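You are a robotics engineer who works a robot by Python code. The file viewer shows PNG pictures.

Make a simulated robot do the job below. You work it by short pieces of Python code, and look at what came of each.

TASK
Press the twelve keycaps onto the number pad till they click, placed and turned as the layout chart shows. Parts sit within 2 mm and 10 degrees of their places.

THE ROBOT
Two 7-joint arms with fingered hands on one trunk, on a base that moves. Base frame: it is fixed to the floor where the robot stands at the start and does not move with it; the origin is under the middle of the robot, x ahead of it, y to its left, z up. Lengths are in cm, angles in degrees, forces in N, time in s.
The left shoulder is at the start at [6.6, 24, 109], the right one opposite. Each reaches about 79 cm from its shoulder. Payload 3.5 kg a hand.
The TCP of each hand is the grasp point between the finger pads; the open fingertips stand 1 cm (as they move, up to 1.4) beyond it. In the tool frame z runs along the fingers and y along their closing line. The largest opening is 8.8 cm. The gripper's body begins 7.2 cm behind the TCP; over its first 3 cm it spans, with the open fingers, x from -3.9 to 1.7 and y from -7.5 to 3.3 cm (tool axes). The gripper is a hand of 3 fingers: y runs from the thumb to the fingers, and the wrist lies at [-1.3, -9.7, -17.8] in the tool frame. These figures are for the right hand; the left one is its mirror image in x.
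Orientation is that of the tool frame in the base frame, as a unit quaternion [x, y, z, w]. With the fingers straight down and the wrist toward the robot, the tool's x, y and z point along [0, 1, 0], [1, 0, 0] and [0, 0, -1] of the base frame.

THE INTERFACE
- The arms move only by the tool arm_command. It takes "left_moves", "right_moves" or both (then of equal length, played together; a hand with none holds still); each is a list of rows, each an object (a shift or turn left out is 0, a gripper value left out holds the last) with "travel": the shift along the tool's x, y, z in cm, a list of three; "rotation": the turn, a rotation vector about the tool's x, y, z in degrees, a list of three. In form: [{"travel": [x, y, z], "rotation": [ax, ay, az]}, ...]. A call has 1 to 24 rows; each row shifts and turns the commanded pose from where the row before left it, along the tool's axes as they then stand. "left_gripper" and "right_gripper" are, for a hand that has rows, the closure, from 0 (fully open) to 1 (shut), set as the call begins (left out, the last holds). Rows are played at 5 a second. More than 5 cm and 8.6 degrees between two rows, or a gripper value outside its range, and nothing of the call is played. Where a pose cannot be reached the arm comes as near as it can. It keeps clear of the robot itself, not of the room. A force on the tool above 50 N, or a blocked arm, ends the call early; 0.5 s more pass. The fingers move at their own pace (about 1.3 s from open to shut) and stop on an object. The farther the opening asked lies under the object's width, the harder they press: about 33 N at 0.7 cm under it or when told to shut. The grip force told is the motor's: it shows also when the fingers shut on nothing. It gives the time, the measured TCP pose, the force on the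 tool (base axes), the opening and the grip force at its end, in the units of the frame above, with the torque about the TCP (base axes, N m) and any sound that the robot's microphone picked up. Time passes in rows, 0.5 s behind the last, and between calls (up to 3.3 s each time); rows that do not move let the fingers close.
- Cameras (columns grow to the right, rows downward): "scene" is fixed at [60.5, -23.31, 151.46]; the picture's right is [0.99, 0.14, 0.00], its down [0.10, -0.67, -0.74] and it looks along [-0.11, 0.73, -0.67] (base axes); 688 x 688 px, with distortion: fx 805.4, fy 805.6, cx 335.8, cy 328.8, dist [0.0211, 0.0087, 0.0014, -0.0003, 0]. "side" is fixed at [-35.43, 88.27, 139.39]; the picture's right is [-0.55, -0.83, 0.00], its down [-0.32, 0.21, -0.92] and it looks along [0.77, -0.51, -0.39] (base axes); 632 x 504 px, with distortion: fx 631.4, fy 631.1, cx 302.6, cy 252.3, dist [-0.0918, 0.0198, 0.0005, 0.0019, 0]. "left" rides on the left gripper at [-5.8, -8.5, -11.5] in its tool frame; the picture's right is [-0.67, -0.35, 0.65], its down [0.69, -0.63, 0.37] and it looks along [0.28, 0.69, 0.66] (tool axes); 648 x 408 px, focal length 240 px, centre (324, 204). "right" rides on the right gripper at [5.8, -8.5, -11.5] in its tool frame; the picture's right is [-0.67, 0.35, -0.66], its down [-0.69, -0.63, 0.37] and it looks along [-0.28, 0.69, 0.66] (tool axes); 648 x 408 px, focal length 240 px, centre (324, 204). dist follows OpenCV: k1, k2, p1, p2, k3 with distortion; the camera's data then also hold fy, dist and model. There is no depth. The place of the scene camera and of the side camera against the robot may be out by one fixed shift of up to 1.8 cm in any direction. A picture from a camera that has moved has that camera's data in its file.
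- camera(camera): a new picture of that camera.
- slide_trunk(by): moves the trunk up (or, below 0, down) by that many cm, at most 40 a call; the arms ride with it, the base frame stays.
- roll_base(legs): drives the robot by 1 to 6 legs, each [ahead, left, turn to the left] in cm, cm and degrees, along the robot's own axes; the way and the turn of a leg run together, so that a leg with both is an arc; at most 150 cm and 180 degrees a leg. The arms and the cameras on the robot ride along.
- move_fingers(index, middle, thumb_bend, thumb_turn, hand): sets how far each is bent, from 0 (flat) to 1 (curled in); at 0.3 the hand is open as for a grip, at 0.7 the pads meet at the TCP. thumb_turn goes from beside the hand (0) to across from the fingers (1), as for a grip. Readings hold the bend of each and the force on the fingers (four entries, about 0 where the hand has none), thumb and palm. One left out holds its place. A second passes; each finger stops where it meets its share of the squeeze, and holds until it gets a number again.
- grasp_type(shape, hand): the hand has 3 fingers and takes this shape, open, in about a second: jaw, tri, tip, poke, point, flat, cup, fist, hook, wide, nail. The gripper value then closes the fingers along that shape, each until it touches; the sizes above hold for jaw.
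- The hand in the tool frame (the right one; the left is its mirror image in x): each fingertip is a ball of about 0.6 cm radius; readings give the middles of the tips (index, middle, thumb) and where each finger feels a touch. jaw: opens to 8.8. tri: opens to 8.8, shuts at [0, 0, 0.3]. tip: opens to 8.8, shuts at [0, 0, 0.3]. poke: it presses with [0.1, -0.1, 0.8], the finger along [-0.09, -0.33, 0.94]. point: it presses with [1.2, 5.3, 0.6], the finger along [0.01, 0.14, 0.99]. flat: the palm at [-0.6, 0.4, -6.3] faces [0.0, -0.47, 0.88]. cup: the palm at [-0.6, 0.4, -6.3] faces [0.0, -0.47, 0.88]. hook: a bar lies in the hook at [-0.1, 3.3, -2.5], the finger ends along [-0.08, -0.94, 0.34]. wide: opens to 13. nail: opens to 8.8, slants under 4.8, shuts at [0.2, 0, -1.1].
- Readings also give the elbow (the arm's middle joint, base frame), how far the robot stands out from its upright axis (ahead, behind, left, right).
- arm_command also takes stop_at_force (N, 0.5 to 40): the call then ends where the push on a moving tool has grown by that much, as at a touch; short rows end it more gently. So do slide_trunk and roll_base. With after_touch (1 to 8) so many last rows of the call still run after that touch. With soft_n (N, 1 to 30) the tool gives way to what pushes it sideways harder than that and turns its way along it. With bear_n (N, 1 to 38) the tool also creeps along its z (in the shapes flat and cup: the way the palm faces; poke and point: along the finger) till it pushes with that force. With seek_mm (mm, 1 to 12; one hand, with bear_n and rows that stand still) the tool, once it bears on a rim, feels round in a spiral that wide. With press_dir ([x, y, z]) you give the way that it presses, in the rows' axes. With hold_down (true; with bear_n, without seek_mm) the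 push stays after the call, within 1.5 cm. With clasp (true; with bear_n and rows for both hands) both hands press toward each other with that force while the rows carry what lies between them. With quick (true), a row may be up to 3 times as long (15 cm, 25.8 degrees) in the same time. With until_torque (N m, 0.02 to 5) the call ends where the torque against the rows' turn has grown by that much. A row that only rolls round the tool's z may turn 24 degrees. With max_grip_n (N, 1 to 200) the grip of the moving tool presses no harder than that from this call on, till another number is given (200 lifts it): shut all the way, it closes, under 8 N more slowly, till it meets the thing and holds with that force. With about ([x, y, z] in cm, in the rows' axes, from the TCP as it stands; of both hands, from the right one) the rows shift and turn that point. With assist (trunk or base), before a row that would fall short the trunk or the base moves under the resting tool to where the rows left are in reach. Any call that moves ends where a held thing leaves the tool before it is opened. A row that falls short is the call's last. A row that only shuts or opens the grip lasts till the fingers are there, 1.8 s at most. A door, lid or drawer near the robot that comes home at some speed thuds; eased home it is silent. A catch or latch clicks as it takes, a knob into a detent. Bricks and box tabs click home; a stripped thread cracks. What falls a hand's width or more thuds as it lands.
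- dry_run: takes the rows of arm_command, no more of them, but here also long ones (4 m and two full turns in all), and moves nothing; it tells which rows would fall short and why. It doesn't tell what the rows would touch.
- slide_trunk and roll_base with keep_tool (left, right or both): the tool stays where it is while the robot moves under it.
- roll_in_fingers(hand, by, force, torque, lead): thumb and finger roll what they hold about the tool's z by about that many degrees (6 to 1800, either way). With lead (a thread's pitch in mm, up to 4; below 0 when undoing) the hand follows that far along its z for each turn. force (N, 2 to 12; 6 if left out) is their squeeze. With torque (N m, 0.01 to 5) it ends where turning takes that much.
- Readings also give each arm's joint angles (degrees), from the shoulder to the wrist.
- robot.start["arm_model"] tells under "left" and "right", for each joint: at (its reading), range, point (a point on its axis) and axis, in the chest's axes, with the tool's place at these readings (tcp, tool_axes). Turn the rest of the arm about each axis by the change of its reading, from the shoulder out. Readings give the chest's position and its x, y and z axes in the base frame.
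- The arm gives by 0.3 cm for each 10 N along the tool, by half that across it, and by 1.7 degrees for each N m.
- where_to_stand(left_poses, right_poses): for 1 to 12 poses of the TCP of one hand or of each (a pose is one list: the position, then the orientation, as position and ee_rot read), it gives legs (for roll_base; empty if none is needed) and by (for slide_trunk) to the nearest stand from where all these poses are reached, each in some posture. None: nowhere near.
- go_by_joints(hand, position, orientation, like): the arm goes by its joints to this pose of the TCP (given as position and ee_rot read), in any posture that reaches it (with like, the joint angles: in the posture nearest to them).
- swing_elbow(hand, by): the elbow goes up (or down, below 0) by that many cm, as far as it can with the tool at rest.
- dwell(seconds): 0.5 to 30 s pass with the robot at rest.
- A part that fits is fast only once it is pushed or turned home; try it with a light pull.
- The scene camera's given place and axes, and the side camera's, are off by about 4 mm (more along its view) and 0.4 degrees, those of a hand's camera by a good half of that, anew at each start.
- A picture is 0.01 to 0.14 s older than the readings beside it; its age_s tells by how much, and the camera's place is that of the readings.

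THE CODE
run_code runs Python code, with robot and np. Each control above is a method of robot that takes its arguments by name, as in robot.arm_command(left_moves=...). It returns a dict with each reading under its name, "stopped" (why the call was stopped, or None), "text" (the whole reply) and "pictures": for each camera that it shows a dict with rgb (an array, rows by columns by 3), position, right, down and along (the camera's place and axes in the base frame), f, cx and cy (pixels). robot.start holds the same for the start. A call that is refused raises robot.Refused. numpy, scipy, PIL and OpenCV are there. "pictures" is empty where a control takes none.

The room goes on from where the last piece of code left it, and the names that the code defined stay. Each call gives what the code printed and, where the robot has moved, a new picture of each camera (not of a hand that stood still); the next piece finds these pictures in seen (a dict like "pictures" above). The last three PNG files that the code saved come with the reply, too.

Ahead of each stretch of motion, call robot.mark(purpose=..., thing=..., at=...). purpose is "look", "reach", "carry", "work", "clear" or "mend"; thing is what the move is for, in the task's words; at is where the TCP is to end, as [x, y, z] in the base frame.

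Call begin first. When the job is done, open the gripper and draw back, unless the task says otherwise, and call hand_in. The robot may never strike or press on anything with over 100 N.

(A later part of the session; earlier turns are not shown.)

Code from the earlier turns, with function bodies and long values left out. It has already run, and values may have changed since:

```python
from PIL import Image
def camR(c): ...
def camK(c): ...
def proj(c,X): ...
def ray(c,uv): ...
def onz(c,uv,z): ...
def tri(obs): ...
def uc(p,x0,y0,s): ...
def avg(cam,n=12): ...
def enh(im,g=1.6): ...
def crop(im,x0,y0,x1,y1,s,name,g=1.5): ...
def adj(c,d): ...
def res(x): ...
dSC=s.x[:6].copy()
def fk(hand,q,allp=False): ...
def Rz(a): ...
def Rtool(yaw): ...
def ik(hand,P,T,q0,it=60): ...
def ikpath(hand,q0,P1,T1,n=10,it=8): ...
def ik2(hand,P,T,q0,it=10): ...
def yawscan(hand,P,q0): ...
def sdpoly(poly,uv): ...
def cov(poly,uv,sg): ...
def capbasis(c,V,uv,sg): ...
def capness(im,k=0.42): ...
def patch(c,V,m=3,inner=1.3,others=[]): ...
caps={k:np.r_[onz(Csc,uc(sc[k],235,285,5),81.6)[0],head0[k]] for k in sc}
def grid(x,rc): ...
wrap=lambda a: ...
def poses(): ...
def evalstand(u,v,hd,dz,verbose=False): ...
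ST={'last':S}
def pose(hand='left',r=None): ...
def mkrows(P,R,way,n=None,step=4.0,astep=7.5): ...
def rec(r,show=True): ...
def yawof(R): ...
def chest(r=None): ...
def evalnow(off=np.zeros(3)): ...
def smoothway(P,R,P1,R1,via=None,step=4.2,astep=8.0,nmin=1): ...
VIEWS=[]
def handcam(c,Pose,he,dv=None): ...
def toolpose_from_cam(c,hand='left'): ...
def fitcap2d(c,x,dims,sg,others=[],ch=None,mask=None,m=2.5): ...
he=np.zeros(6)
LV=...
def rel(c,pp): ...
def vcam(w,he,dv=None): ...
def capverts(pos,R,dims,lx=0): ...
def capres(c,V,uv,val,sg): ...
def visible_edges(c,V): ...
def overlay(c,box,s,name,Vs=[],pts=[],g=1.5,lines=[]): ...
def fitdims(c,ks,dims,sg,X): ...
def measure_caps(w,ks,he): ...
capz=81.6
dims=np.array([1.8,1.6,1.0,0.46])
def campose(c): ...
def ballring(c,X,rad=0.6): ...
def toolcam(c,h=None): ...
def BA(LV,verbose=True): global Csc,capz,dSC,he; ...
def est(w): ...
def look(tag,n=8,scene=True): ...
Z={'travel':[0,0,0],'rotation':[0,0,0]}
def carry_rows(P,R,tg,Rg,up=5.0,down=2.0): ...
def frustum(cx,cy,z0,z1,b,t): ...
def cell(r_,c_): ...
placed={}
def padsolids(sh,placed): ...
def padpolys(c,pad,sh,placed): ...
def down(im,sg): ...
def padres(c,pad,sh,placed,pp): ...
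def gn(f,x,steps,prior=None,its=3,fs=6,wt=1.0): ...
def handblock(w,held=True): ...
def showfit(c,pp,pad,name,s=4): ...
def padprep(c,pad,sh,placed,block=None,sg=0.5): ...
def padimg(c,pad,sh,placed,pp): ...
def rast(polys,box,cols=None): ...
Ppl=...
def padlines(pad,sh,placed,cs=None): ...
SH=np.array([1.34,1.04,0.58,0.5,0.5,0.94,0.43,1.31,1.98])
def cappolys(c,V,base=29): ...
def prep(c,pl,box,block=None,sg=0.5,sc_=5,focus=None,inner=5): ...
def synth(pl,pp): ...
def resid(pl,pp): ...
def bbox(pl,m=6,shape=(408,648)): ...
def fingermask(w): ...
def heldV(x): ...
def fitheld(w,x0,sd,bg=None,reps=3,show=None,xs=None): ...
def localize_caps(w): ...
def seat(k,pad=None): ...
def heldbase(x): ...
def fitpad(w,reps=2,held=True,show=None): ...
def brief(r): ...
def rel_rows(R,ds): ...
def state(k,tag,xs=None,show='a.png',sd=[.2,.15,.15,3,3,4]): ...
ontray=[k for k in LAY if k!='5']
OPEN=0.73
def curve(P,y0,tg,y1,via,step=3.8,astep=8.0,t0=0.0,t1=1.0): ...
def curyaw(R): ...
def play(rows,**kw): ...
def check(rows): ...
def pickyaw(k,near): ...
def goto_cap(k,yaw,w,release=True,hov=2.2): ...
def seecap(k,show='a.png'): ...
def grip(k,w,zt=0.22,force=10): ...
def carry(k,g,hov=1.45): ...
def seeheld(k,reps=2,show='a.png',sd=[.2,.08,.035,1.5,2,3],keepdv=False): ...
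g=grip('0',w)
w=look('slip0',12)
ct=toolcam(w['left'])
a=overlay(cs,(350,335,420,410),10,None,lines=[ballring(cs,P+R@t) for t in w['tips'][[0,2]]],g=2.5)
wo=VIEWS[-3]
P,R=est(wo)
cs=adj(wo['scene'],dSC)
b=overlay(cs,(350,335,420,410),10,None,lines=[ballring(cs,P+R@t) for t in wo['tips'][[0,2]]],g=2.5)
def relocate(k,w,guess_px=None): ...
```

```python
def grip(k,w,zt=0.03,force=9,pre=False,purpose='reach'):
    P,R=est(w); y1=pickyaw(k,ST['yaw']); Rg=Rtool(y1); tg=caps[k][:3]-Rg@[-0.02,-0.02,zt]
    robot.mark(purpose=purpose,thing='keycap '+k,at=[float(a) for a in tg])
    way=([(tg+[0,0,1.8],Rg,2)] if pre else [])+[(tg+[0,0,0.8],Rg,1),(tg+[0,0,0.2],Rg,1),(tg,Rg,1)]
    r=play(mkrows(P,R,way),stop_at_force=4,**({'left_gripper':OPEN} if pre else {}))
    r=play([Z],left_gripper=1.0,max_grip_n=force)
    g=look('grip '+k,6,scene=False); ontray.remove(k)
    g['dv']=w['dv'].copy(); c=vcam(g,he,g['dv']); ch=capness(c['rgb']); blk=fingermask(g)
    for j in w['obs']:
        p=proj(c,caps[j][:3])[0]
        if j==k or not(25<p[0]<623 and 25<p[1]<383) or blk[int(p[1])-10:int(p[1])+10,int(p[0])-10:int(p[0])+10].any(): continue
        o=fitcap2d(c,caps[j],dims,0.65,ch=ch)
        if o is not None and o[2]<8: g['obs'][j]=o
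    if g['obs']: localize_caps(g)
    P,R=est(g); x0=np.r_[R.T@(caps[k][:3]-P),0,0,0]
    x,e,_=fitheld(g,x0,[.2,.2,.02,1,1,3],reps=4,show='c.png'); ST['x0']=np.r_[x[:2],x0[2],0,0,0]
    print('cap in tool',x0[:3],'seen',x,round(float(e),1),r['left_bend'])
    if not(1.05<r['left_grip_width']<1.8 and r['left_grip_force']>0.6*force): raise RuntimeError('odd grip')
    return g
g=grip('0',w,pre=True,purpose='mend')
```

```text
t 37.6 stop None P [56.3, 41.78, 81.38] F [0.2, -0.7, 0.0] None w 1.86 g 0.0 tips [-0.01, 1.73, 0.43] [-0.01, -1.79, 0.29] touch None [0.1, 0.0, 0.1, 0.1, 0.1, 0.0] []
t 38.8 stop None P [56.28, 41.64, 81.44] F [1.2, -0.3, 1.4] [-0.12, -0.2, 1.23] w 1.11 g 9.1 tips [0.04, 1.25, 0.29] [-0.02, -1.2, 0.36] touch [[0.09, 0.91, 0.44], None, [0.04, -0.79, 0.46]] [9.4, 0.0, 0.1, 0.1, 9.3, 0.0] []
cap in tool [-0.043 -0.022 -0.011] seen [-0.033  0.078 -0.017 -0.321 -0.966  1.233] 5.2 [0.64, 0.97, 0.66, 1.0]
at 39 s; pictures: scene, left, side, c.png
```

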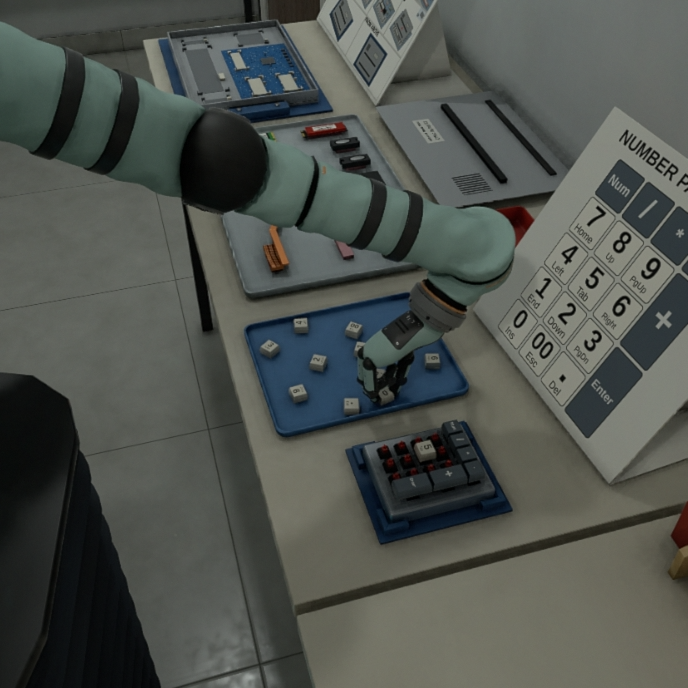

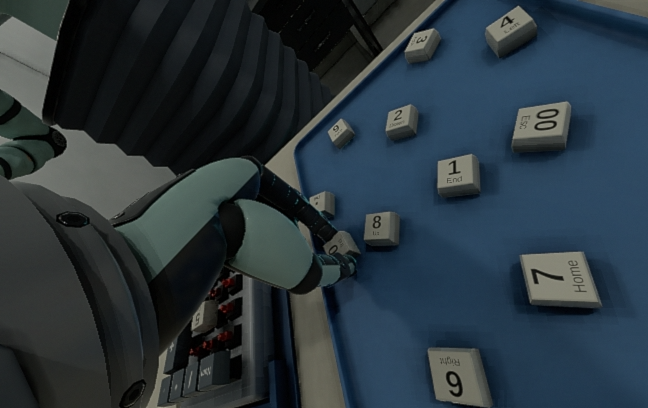

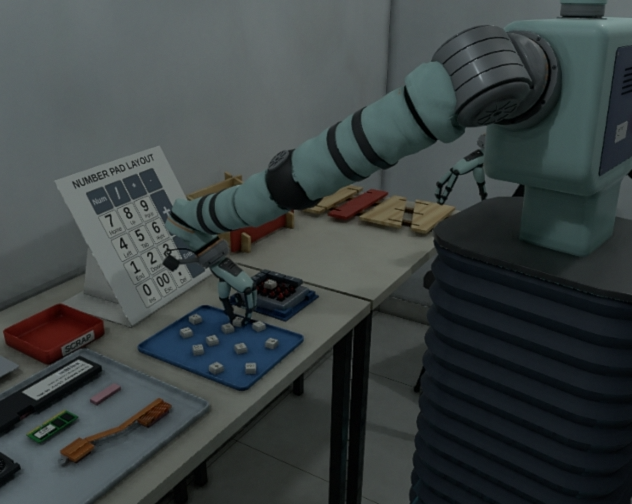

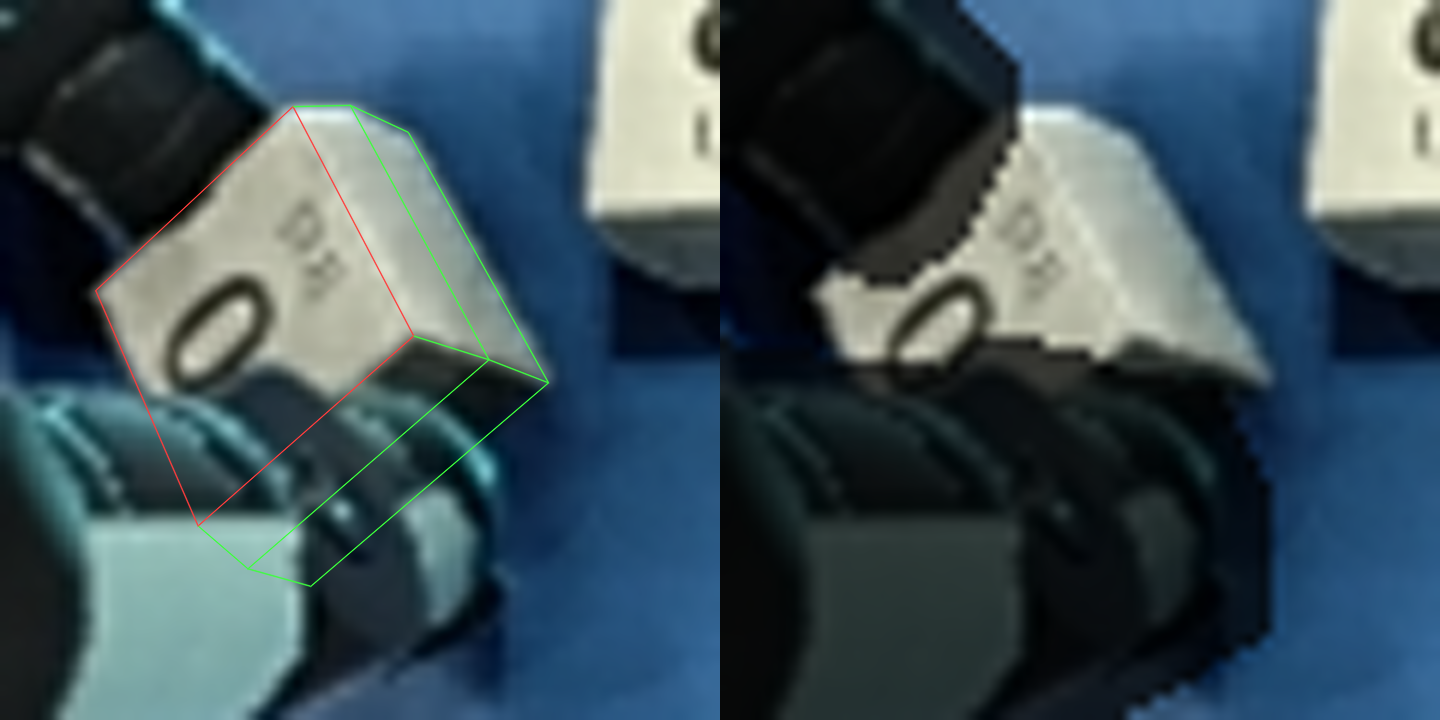

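```python
def seeheld(k,reps=2,show='a.png',sd=[.2,.08,.035,1.5,2,3],keepdv=False):
    w=look('over pad '+k,10)
    if keepdv: w['dv']=VIEWS[-2]['dv'].copy()
    dv,ep=fitpad(w,reps=reps)
    x,e,_=fitheld(w,ST['x0'].copy(),sd,w['bg'],reps=4); P,R=est(w); w['x']=x
    w['off']=P+R@heldbase(x)-seat(k); w['dyaw']=(yawof(R)-x[5]-Ppl[3]+45)%90-45
    print('dv',dv,round(float(ep),1),'held',x,round(float(e),1),'off',Rz(-Ppl[3])@w['off'],'dyaw',round(w['dyaw'],1))
    if show:
        c=vcam(w,he,dv); V=heldV(x)@R.T+P
        a=overlay(c,(300,205,400,305),8,None,[V],g=2.4)
        b=overlay(c,(260,160,460,360),4,None,lines=[V_[-4:][[0,1,2,3,0]]@Rz(Ppl[3]).T+Ppl[:3] for g_ in padsolids(SH,placed) for m,V_,F in g_ if m=='h' and len(g_)>2]+[V_[[0,1,2,3,0]]@Rz(Ppl[3]).T+Ppl[:3] for g_ in padsolids(SH,placed) for m,V_,F in g_ if m in'fw'],g=2.2)
        Image.fromarray(np.hstack([a,b])).save(show)
    return w
w=carry('0',g)
```

```text
13 rows -143 -> -66
t 41.8 stop None P [57.23, 31.72, 85.64] F [0.1, -0.3, 0.0] None w 1.11 g 9.4 tips [0.04, 1.25, 0.29] [-0.02, -1.2, 0.36] touch [[0.04, 0.87, 0.42], None, [-0.03, -0.75, 0.44]] [8.7, 0.0, 0.0, 0.0, 8.6, 0.1] []
[24.0, 37.3, -29.8, 86.4, 97.0, -80.5, -36.2]
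dv [ 0.054 -0.191 -0.089  0.014 -0.142  0.066] 4.6 held [-0.068  0.026 -0.018  1.546 -2.885  1.586] 6.0 off [-0.216 -0.011  1.374] dyaw -1.6
at 42 s; pictures: scene, left, side, a.png
```

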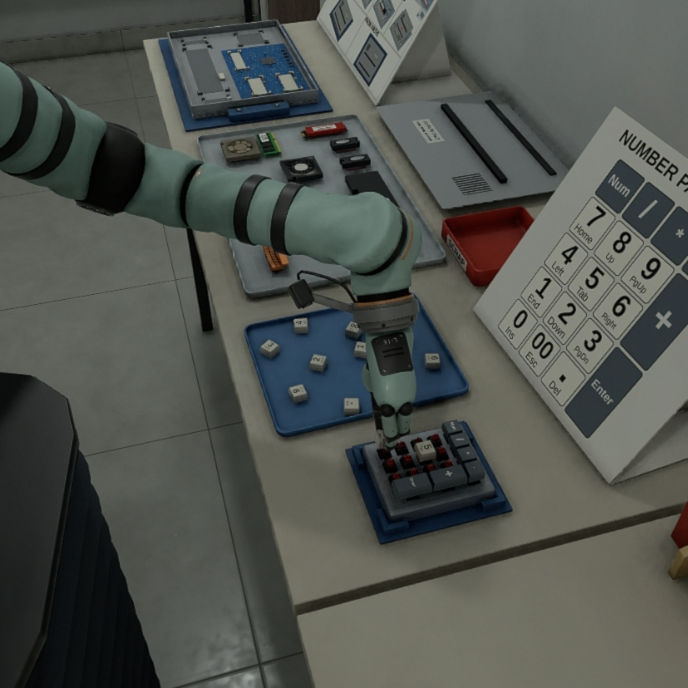

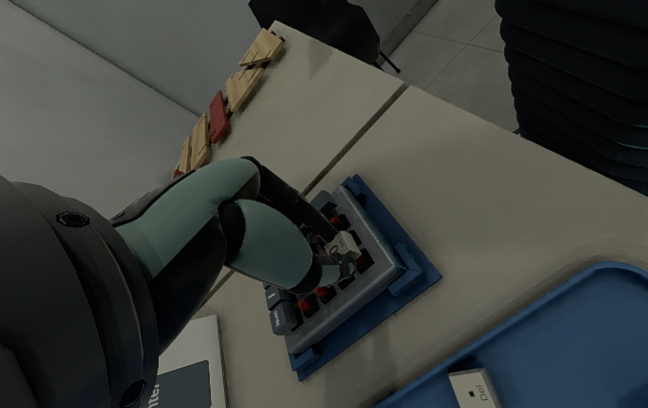

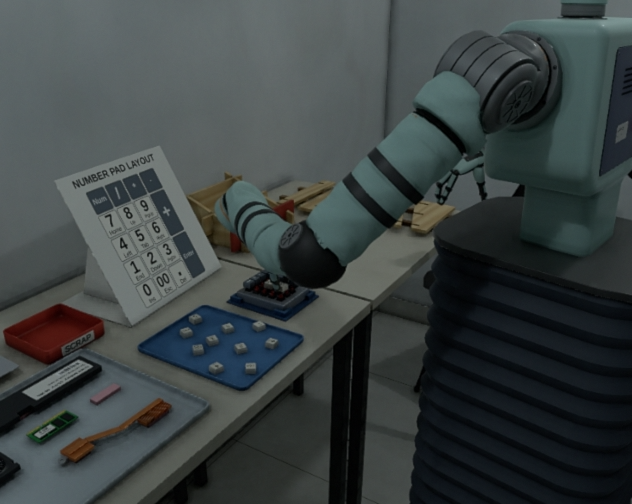

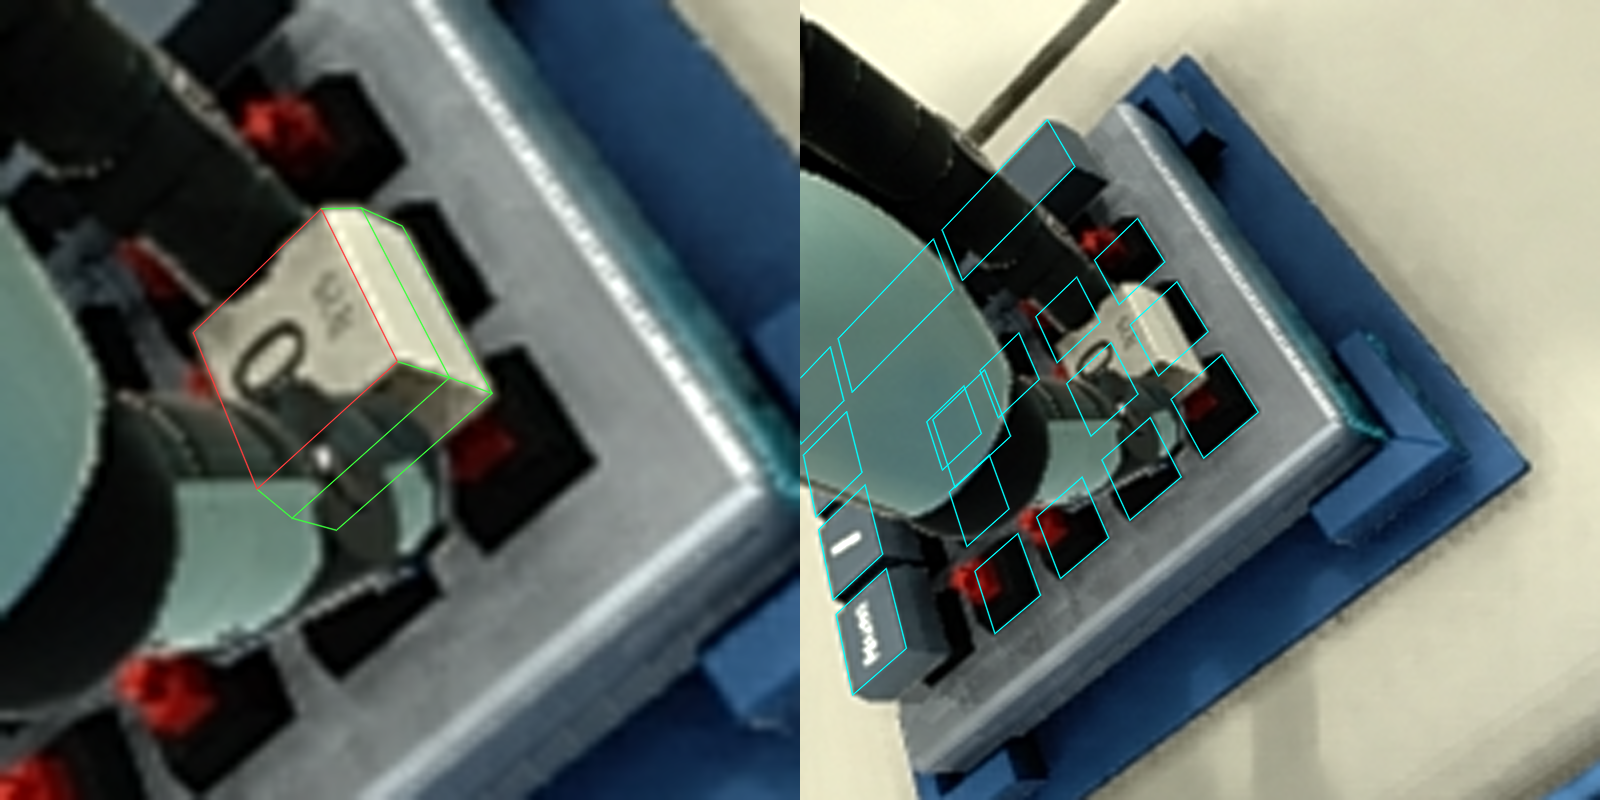

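```python
def align(k,w,h=0.55):
    P,R=est(w); Rg=Rtool(yawof(R)-w['dyaw']*0.8); tg=seat(k)+[0,0,h]-Rg@heldbase(w['x'])
    play(mkrows(P,R,[(tg+[0,0,0.5*(P[2]-tg[2])],Rg,1),(tg,Rg,1)]),stop_at_force=3)
    return seeheld(k,keepdv=True)
def press(k,w,over=0.4,lim=7):
    P,R=est(w); off=w['off']
    if np.hypot(*off[:2])>0.16: raise RuntimeError('not aligned')
    robot.mark(purpose='work',thing='keycap '+k,at=[float(a) for a in P-off])
    d=off[2]-0.08+over; n=int(np.ceil(d/0.14))
    r=brief(robot.arm_command(left_moves=rel_rows(R,[[-off[0]*.9,-off[1]*.9,-0.08]]+[[0,0,-d/n]]*n+[[0,0,0]]*2),stop_at_force=lim))
    ST['snap']='snap' in r['text'] or 'click' in r['text']
    return seeheld(k,keepdv=True,sd=[.2,.15,.15,2,2,3])
w=align('0',w); w=press('0',w)
```

```text
t 42.6 stop None P [57.44, 31.94, 84.79] F [0.1, -0.3, -0.2] None w 1.11 g 8.9 tips [0.04, 1.25, 0.29] [-0.02, -1.2, 0.36] touch [[-0.02, 0.86, 0.35], None, [0.0, -0.79, 0.32]] [8.7, 0.1, 0.0, 0.0, 8.6, 0.0] []
dv [ 0.024 -0.129  0.012  0.002 -0.091  0.138] 5.4 held [-0.086 -0.027 -0.069  1.163 -3.307  1.266] 5.9 off [0.007 0.042 0.522] dyaw -0.3
t 44.9 stop stopped in row 9 (left hand): the force on the tool changed by as much as was asked; the commanded pose now lies on the row's line, as far along as the tool got P [57.34, 31.93, 84.39] F [0.9, 1.3, 3.3] None w 1.14 g 9.4 tips [-0.13, 1.04, 0.34] [0.03, -1.28, 0.29] touch [[-0.03, 0.8, 0.39], None, [0.02, -0.89, 0.39]] [8.3, 0.1, 0.0, 0.0, 10.0, 0.1] ['heard: snap', "stopped in row 9 (left hand): the force on the tool changed by as much as was asked; the commanded pose now lies on the row's line, as far along as the tool got"]
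dv [ 0.012 -0.12  -0.001 -0.078 -0.095 -0.002] 5.8 held [-0.092 -0.08  -0.092 -0.557 -2.616  1.705] 5.6 off [-0.071  0.069  0.125] dyaw -0.8
at 45 s; pictures: scene, left, side, a.png
```

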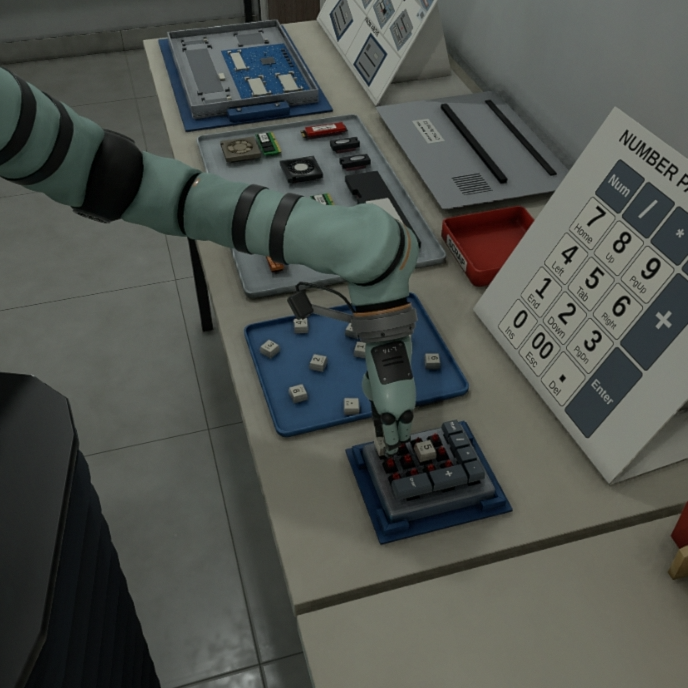

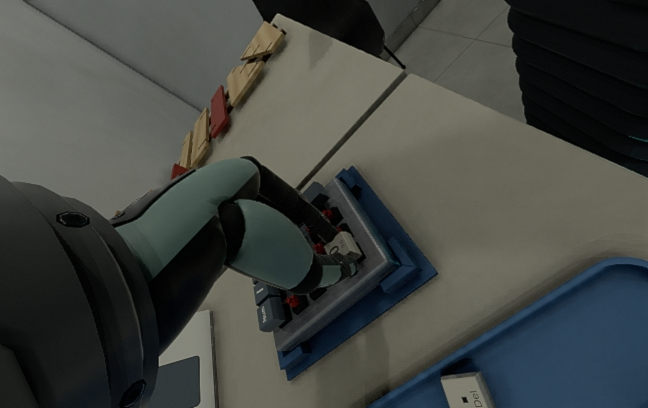

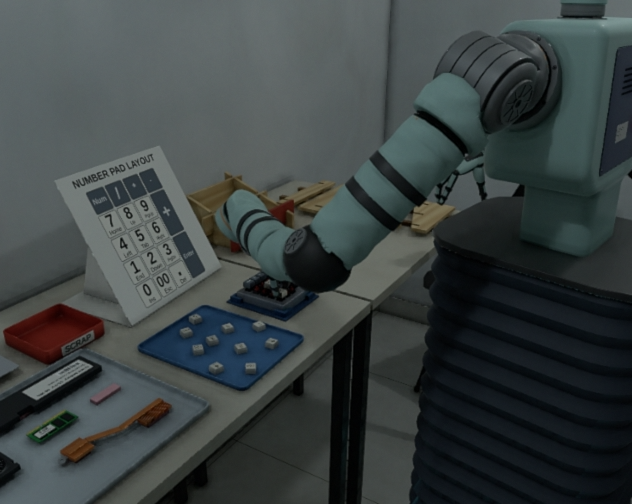

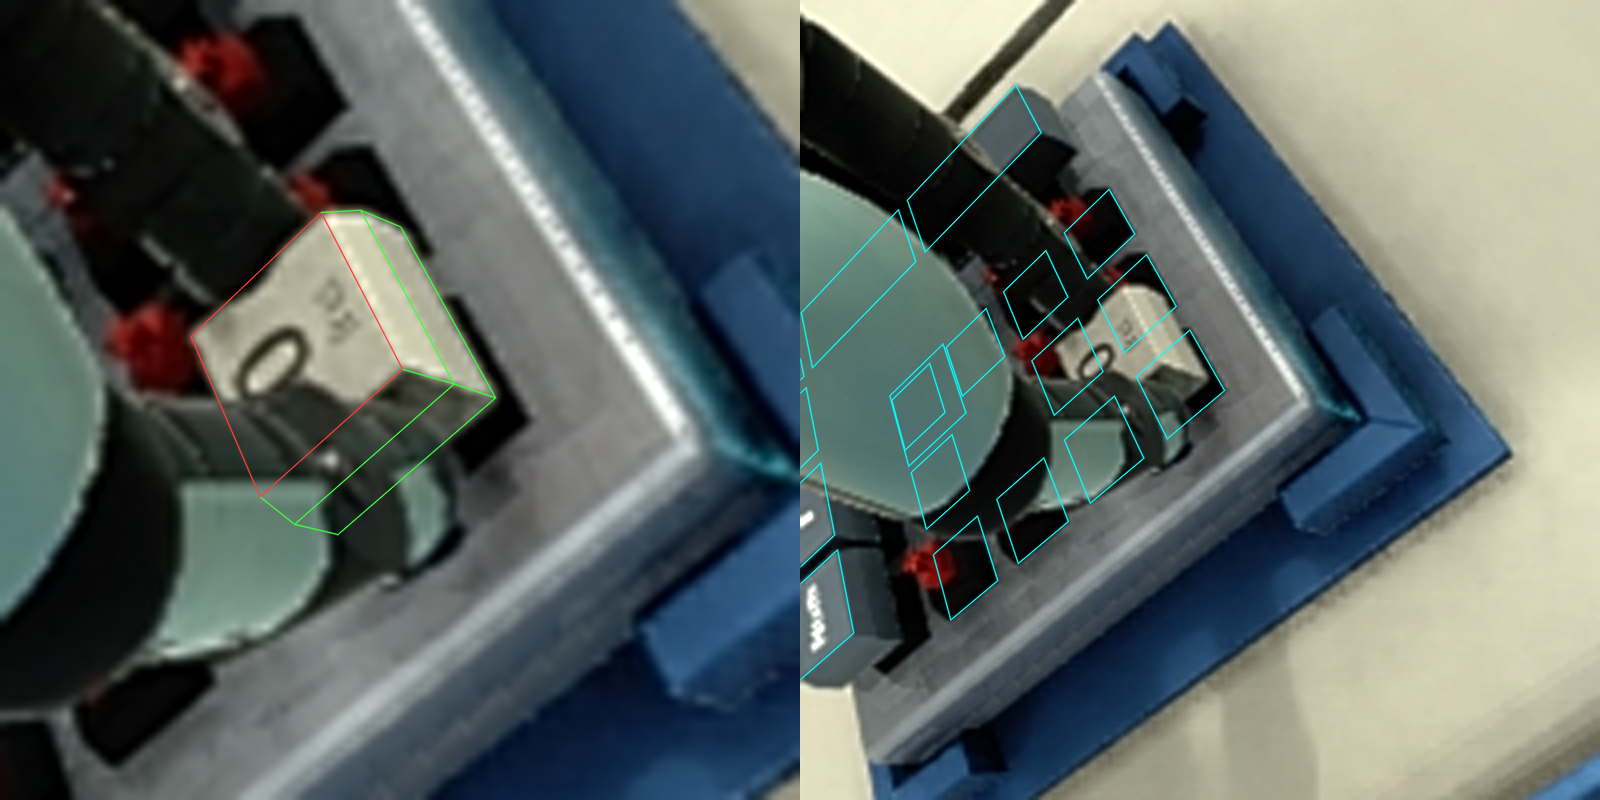

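```python
def pull(k,w):
    P,R=est(w); fz=max(ST['last']['left_ft_force'][2],0); d=min(fz*0.045,0.3)+0.17
    robot.mark(purpose='work',thing='keycap '+k,at=[float(a) for a in P+[0,0,d]])
    r=brief(robot.arm_command(left_moves=rel_rows(R,[[0,0,d]]+[[0,0,0]]*3)))
    u=look('pull '+k,6,scene=False); u['dv']=w['dv'].copy(); fitpad(u)
    x0=w['x'].copy(); x,e,_=fitheld(u,x0,[.05,.05,.3,2,2,3],u['bg'],reps=4); P1,R1=est(u)
    print('tool rose',round(P1[2]-P[2],2),'cap rose',round((P1+R1@heldbase(x)-seat(k)-w['off'])[2],2),'pull',r.get('left_mean force'))
    return u
u=pull('0',w)
```

```text
t 45.7 stop None P [57.31, 31.9, 84.5] F [1.3, 1.0, -3.0] [0.34, 0.46, -2.73] w 1.11 g 8.7 tips [-0.13, 1.04, 0.34] [0.0, -1.25, 0.31] touch [[0.08, 0.74, 0.38], None, [-0.1, -0.92, 0.41]] [7.6, 0.1, 0.1, 0.0, 7.9, 0.0] []
tool rose 0.15 cap rose 0.06 pull [0.34, 0.46, -2.73]
at 46 s; pictures: scene, side
```

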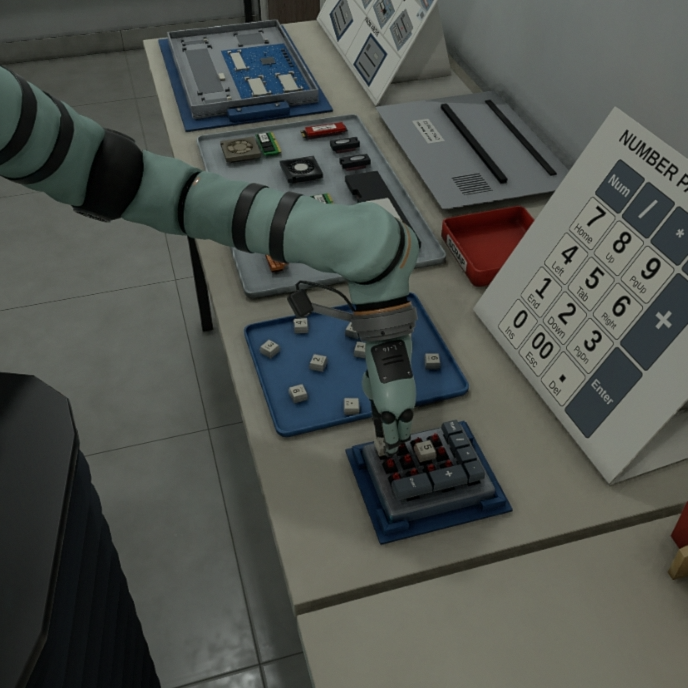

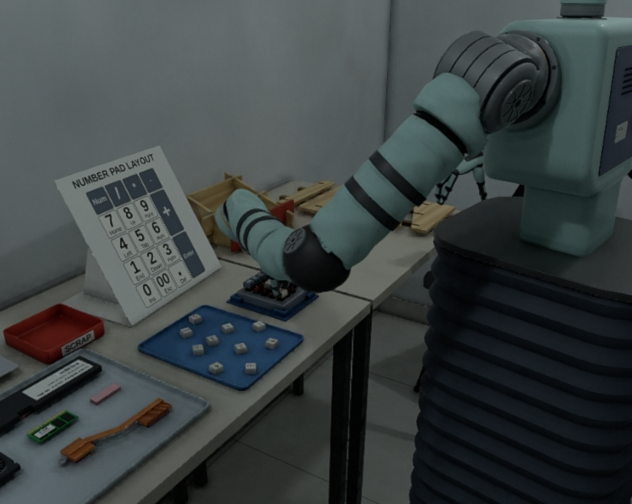

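```python
def goto_cap(k,yaw,w,release=True,hov=2.2):
    P,R=est(w); y0=curyaw(R); y1=pickyaw(k,yaw); tg=caps[k][:3]+[0,0,hov]
    if release:
        robot.mark(purpose='clear',thing='keycap '+ST['done'],at=[float(a) for a in P+[0,0,1.6]])
        play(rel_rows(R,[[0,0,0.0],[0,0,0.5],[0,0,1.1]]),left_gripper=0.77); P=P+[0,0,1.6]
    rows=mkrows(P,R,curve(P,y0,tg,y1,[P+[0,0,3],tg+[0,0,5]])); check(rows)
    robot.mark(purpose='reach',thing='keycap '+k,at=[float(a) for a in caps[k][:3]])
    print(len(rows),'rows',round(y0),'->',round(y1)); r=play(rows,left_gripper=0.71); ST['yaw']=y1; print(r['left_joint angles'])
    w=seecap(k,show='b.png')
    d=onz(vcam(w,he,w['dv']),w['obs'][k][0],capz)[0]-caps[k][:3]
    if np.linalg.norm(d)>0.15: raise RuntimeError('cap not where expected')
    return w
def seeheld(k,reps=2,show='a.png',sd=[.2,.04,.012,1.0,1.5,3],keepdv=False):
    w=look('over pad '+k,10)
    if keepdv: w['dv']=VIEWS[-2]['dv'].copy()
    dv,ep=fitpad(w,reps=reps)
    x,e,_=fitheld(w,ST['x0'].copy(),sd,w['bg'],reps=4); P,R=est(w); w['x']=x
    w['off']=P+R@heldbase(x)-seat(k); w['dyaw']=(yawof(R)-x[5]-Ppl[3]+45)%90-45
    print('dv',dv,round(float(ep),1),'held',x,round(float(e),1),'off',Rz(-Ppl[3])@w['off'],'dyaw',round(w['dyaw'],1))
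    if show:
        c=vcam(w,he,dv); V=heldV(x)@R.T+P
        a=overlay(c,(300,205,400,305),7,None,[V],g=2.4)
        b=overlay(c,(280,165,455,340),4,None,lines=[V_[-4:][[0,1,2,3,0]]@Rz(Ppl[3]).T+Ppl[:3] for g_ in padsolids(SH,placed) for m,V_,F in g_ if m=='h' and len(g_)>2]+[V_[[0,1,2,3,0]]@Rz(Ppl[3]).T+Ppl[:3] for g_ in padsolids(SH,placed) for m,V_,F in g_ if m in'fw'],g=2.2)
        Image.fromarray(np.hstack([a,b])).save(show)
    return w
placed['0']=0.0; ST['done']='0'
w=goto_cap('4',-167,u); g=grip('4',w); w=carry('4',g)
```

```text
t 47.5 stop None P [57.37, 31.77, 86.17] F [-0.1, 0.7, -0.5] None w 1.82 g 0.1 tips [0.0, 1.62, 0.31] [0.03, -1.68, 0.28] touch None [0.0, 0.0, 0.0, 0.1, 0.1, 0.1] []
14 rows -65 -> -167
t 50.7 stop None P [44.38, 52.14, 83.74] F [-0.2, 0.2, 0.5] None w 2.33 g 0.1 tips [-0.06, 1.77, 0.31] [0.06, -1.96, 0.26] touch None [0.0, 0.1, 0.0, 0.0, 0.1, 0.0] []
[30.9, 47.7, -37.9, 65.5, 121.9, -142.8, -113.3]
seen ['9', '4', '2', '00'] rms 0.57 dv [-0.076  0.044 -0.065 -0.001  0.025  0.061] own [-0.006  0.003  0.   ] -0.7
t 52.0 stop None P [44.39, 52.11, 81.44] F [1.4, -0.8, -0.7] None w 2.33 g 0.0 tips [-0.06, 1.77, 0.31] [0.06, -1.96, 0.26] touch None [0.0, 0.0, 0.0, 0.0, 0.0, 0.1] []
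t 53.3 stop None P [44.38, 52.11, 81.47] F [-0.5, 0.3, 0.7] [0.12, -0.01, 0.54] w 1.15 g 8.7 tips [-0.1, 1.25, 0.28] [0.05, -1.1, 0.38] touch [[-0.02, 1.01, 0.44], None, [-0.01, -0.74, 0.42]] [8.4, 0.0, 0.0, 0.0, 8.4, 0.0] []
cap in tool [-0.043 -0.03  -0.013] seen [-0.035  0.154 -0.011 -0.377 -0.204  2.348] 4.4 [0.63, 0.97, 0.66, 1.0]
27 rows -167 -> 24
t 58.6 stop None P [59.92, 33.77, 86.71] F [0.3, 0.3, 0.0] None w 1.13 g 9.1 tips [-0.1, 1.25, 0.28] [-0.03, -1.11, 0.24] touch [[-0.14, 1.05, 0.39], None, [-0.13, -0.66, 0.37]] [8.2, 0.0, 0.0, 0.0, 8.0, 0.0] []
t 59.6 stop None P [60.37, 33.38, 85.85] F [0.9, 0.3, -0.2] None w 1.13 g 8.7 tips [-0.1, 1.25, 0.28] [-0.03, -1.11, 0.24] touch [[-0.14, 0.93, 0.38], None, [-0.12, -0.67, 0.41]] [8.1, 0.0, 0.0, 0.1, 8.0, 0.0] []
[12.9, 18.1, -22.5, 100.4, 24.1, -87.6, 64.7]
dv [ 0.009 -0.088 -0.127 -0.029 -0.189 -0.352] 6.0 held [-0.132  0.075 -0.009  1.988 -0.407  0.529] 6.5 off [-0.277 -0.171  1.388] dyaw -1.0
at 60 s; pictures: scene, left, side, b.png, c.png, a.png
```

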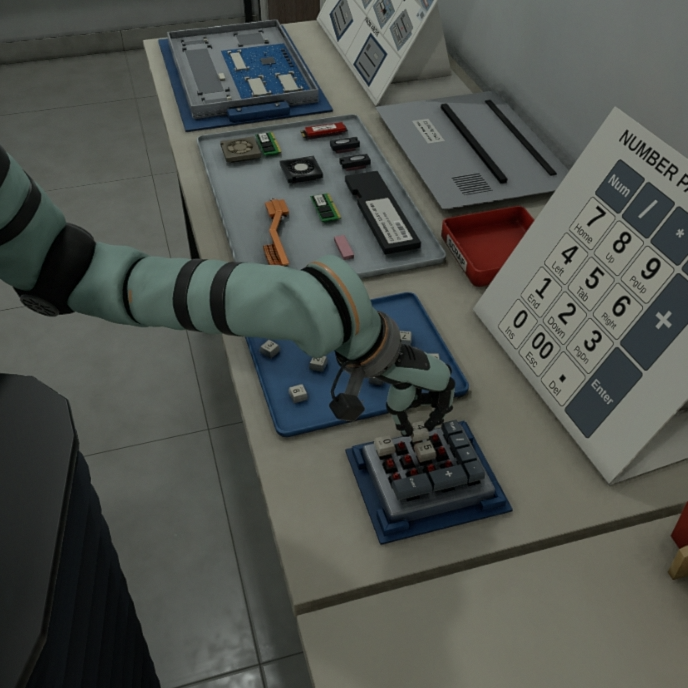

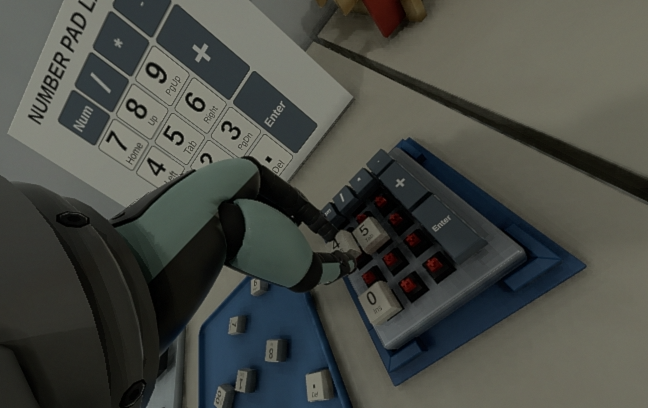

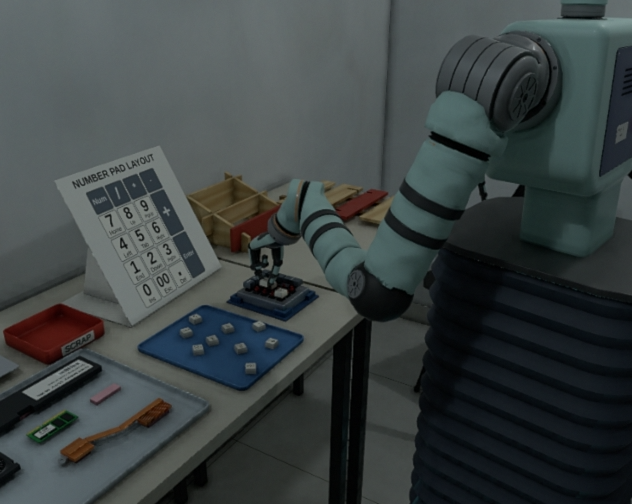

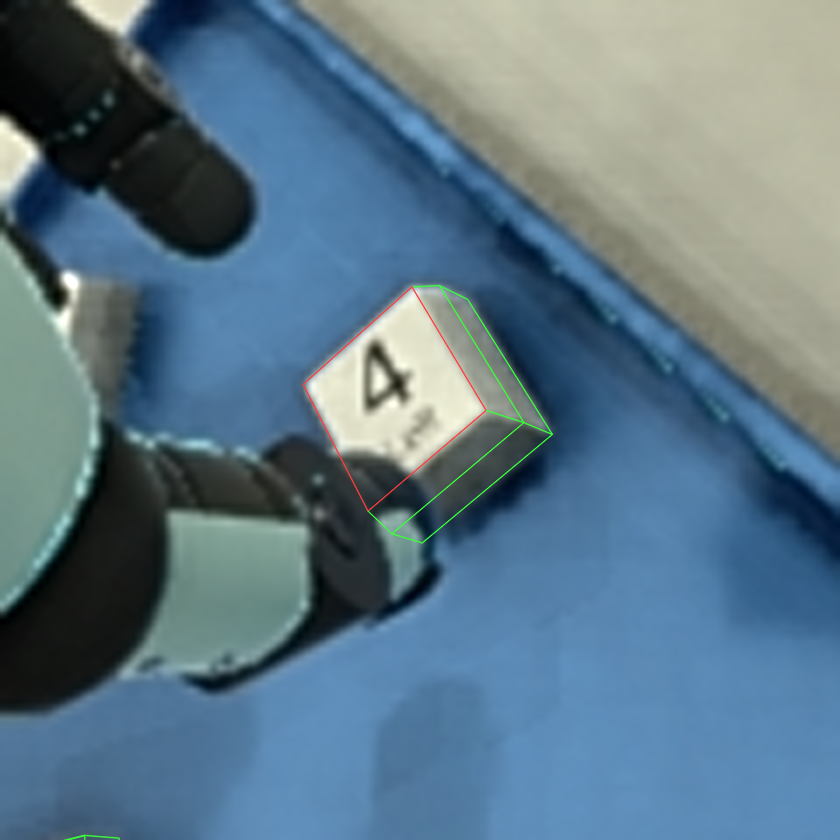

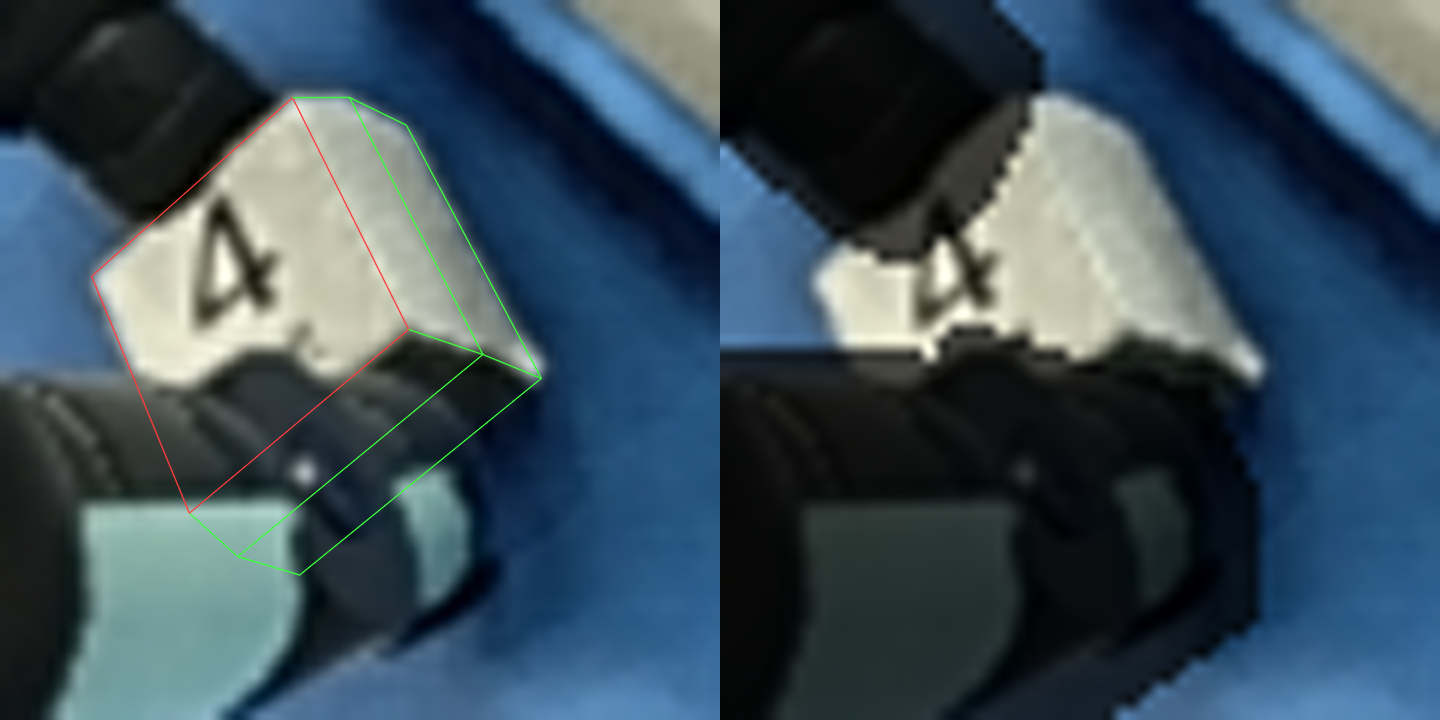

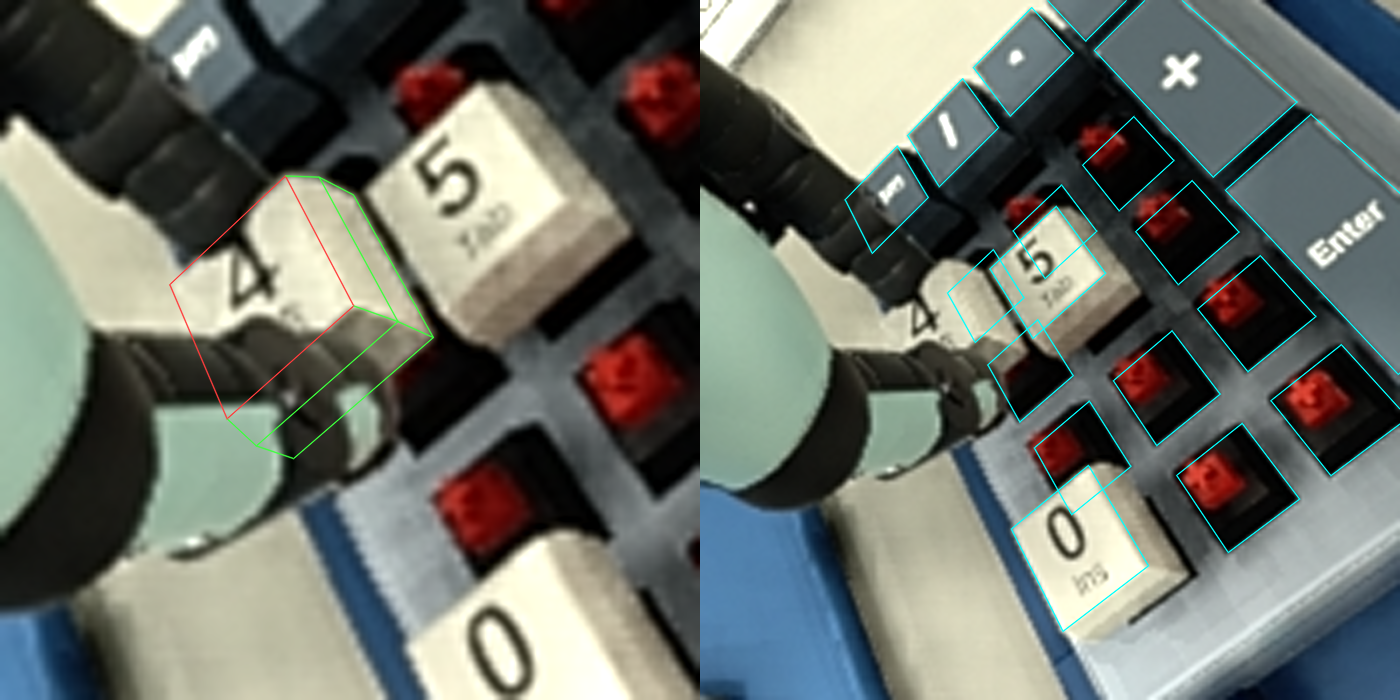

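```python
def scenecheck(k,w,name='b.png'):
    cs=adj(w['scene'],dSC); P,R=est(w); V=heldV(w['x'])@R.T+P; p=np.round(proj(cs,seat(k))[0]).astype(int)
    _=overlay(cs,(p[0]-35,p[1]-35,p[0]+35,p[1]+25),14,name,[V]+[capverts(seat(j)+[0,0,1],Rz(Ppl[3]),dims) for j in placed],g=2)
w=align('4',w); scenecheck('4',w)
```

```text
t 60.4 stop None P [60.57, 33.48, 85.03] F [0.8, -0.8, 0.4] None w 1.13 g 8.9 tips [-0.1, 1.25, 0.28] [-0.03, -1.11, 0.24] touch [[-0.07, 1.06, 0.33], None, [-0.12, -0.66, 0.4]] [8.1, 0.1, 0.0, 0.0, 8.1, 0.1] []
dv [ 0.111 -0.104 -0.137  0.091 -0.241 -0.221] 5.8 held [-0.103  0.095  0.013  1.229 -0.762  0.692] 6.9 off [ 0.002 -0.011  0.545] dyaw -0.7
at 60 s; pictures: scene, left, side, a.png, b.png
```

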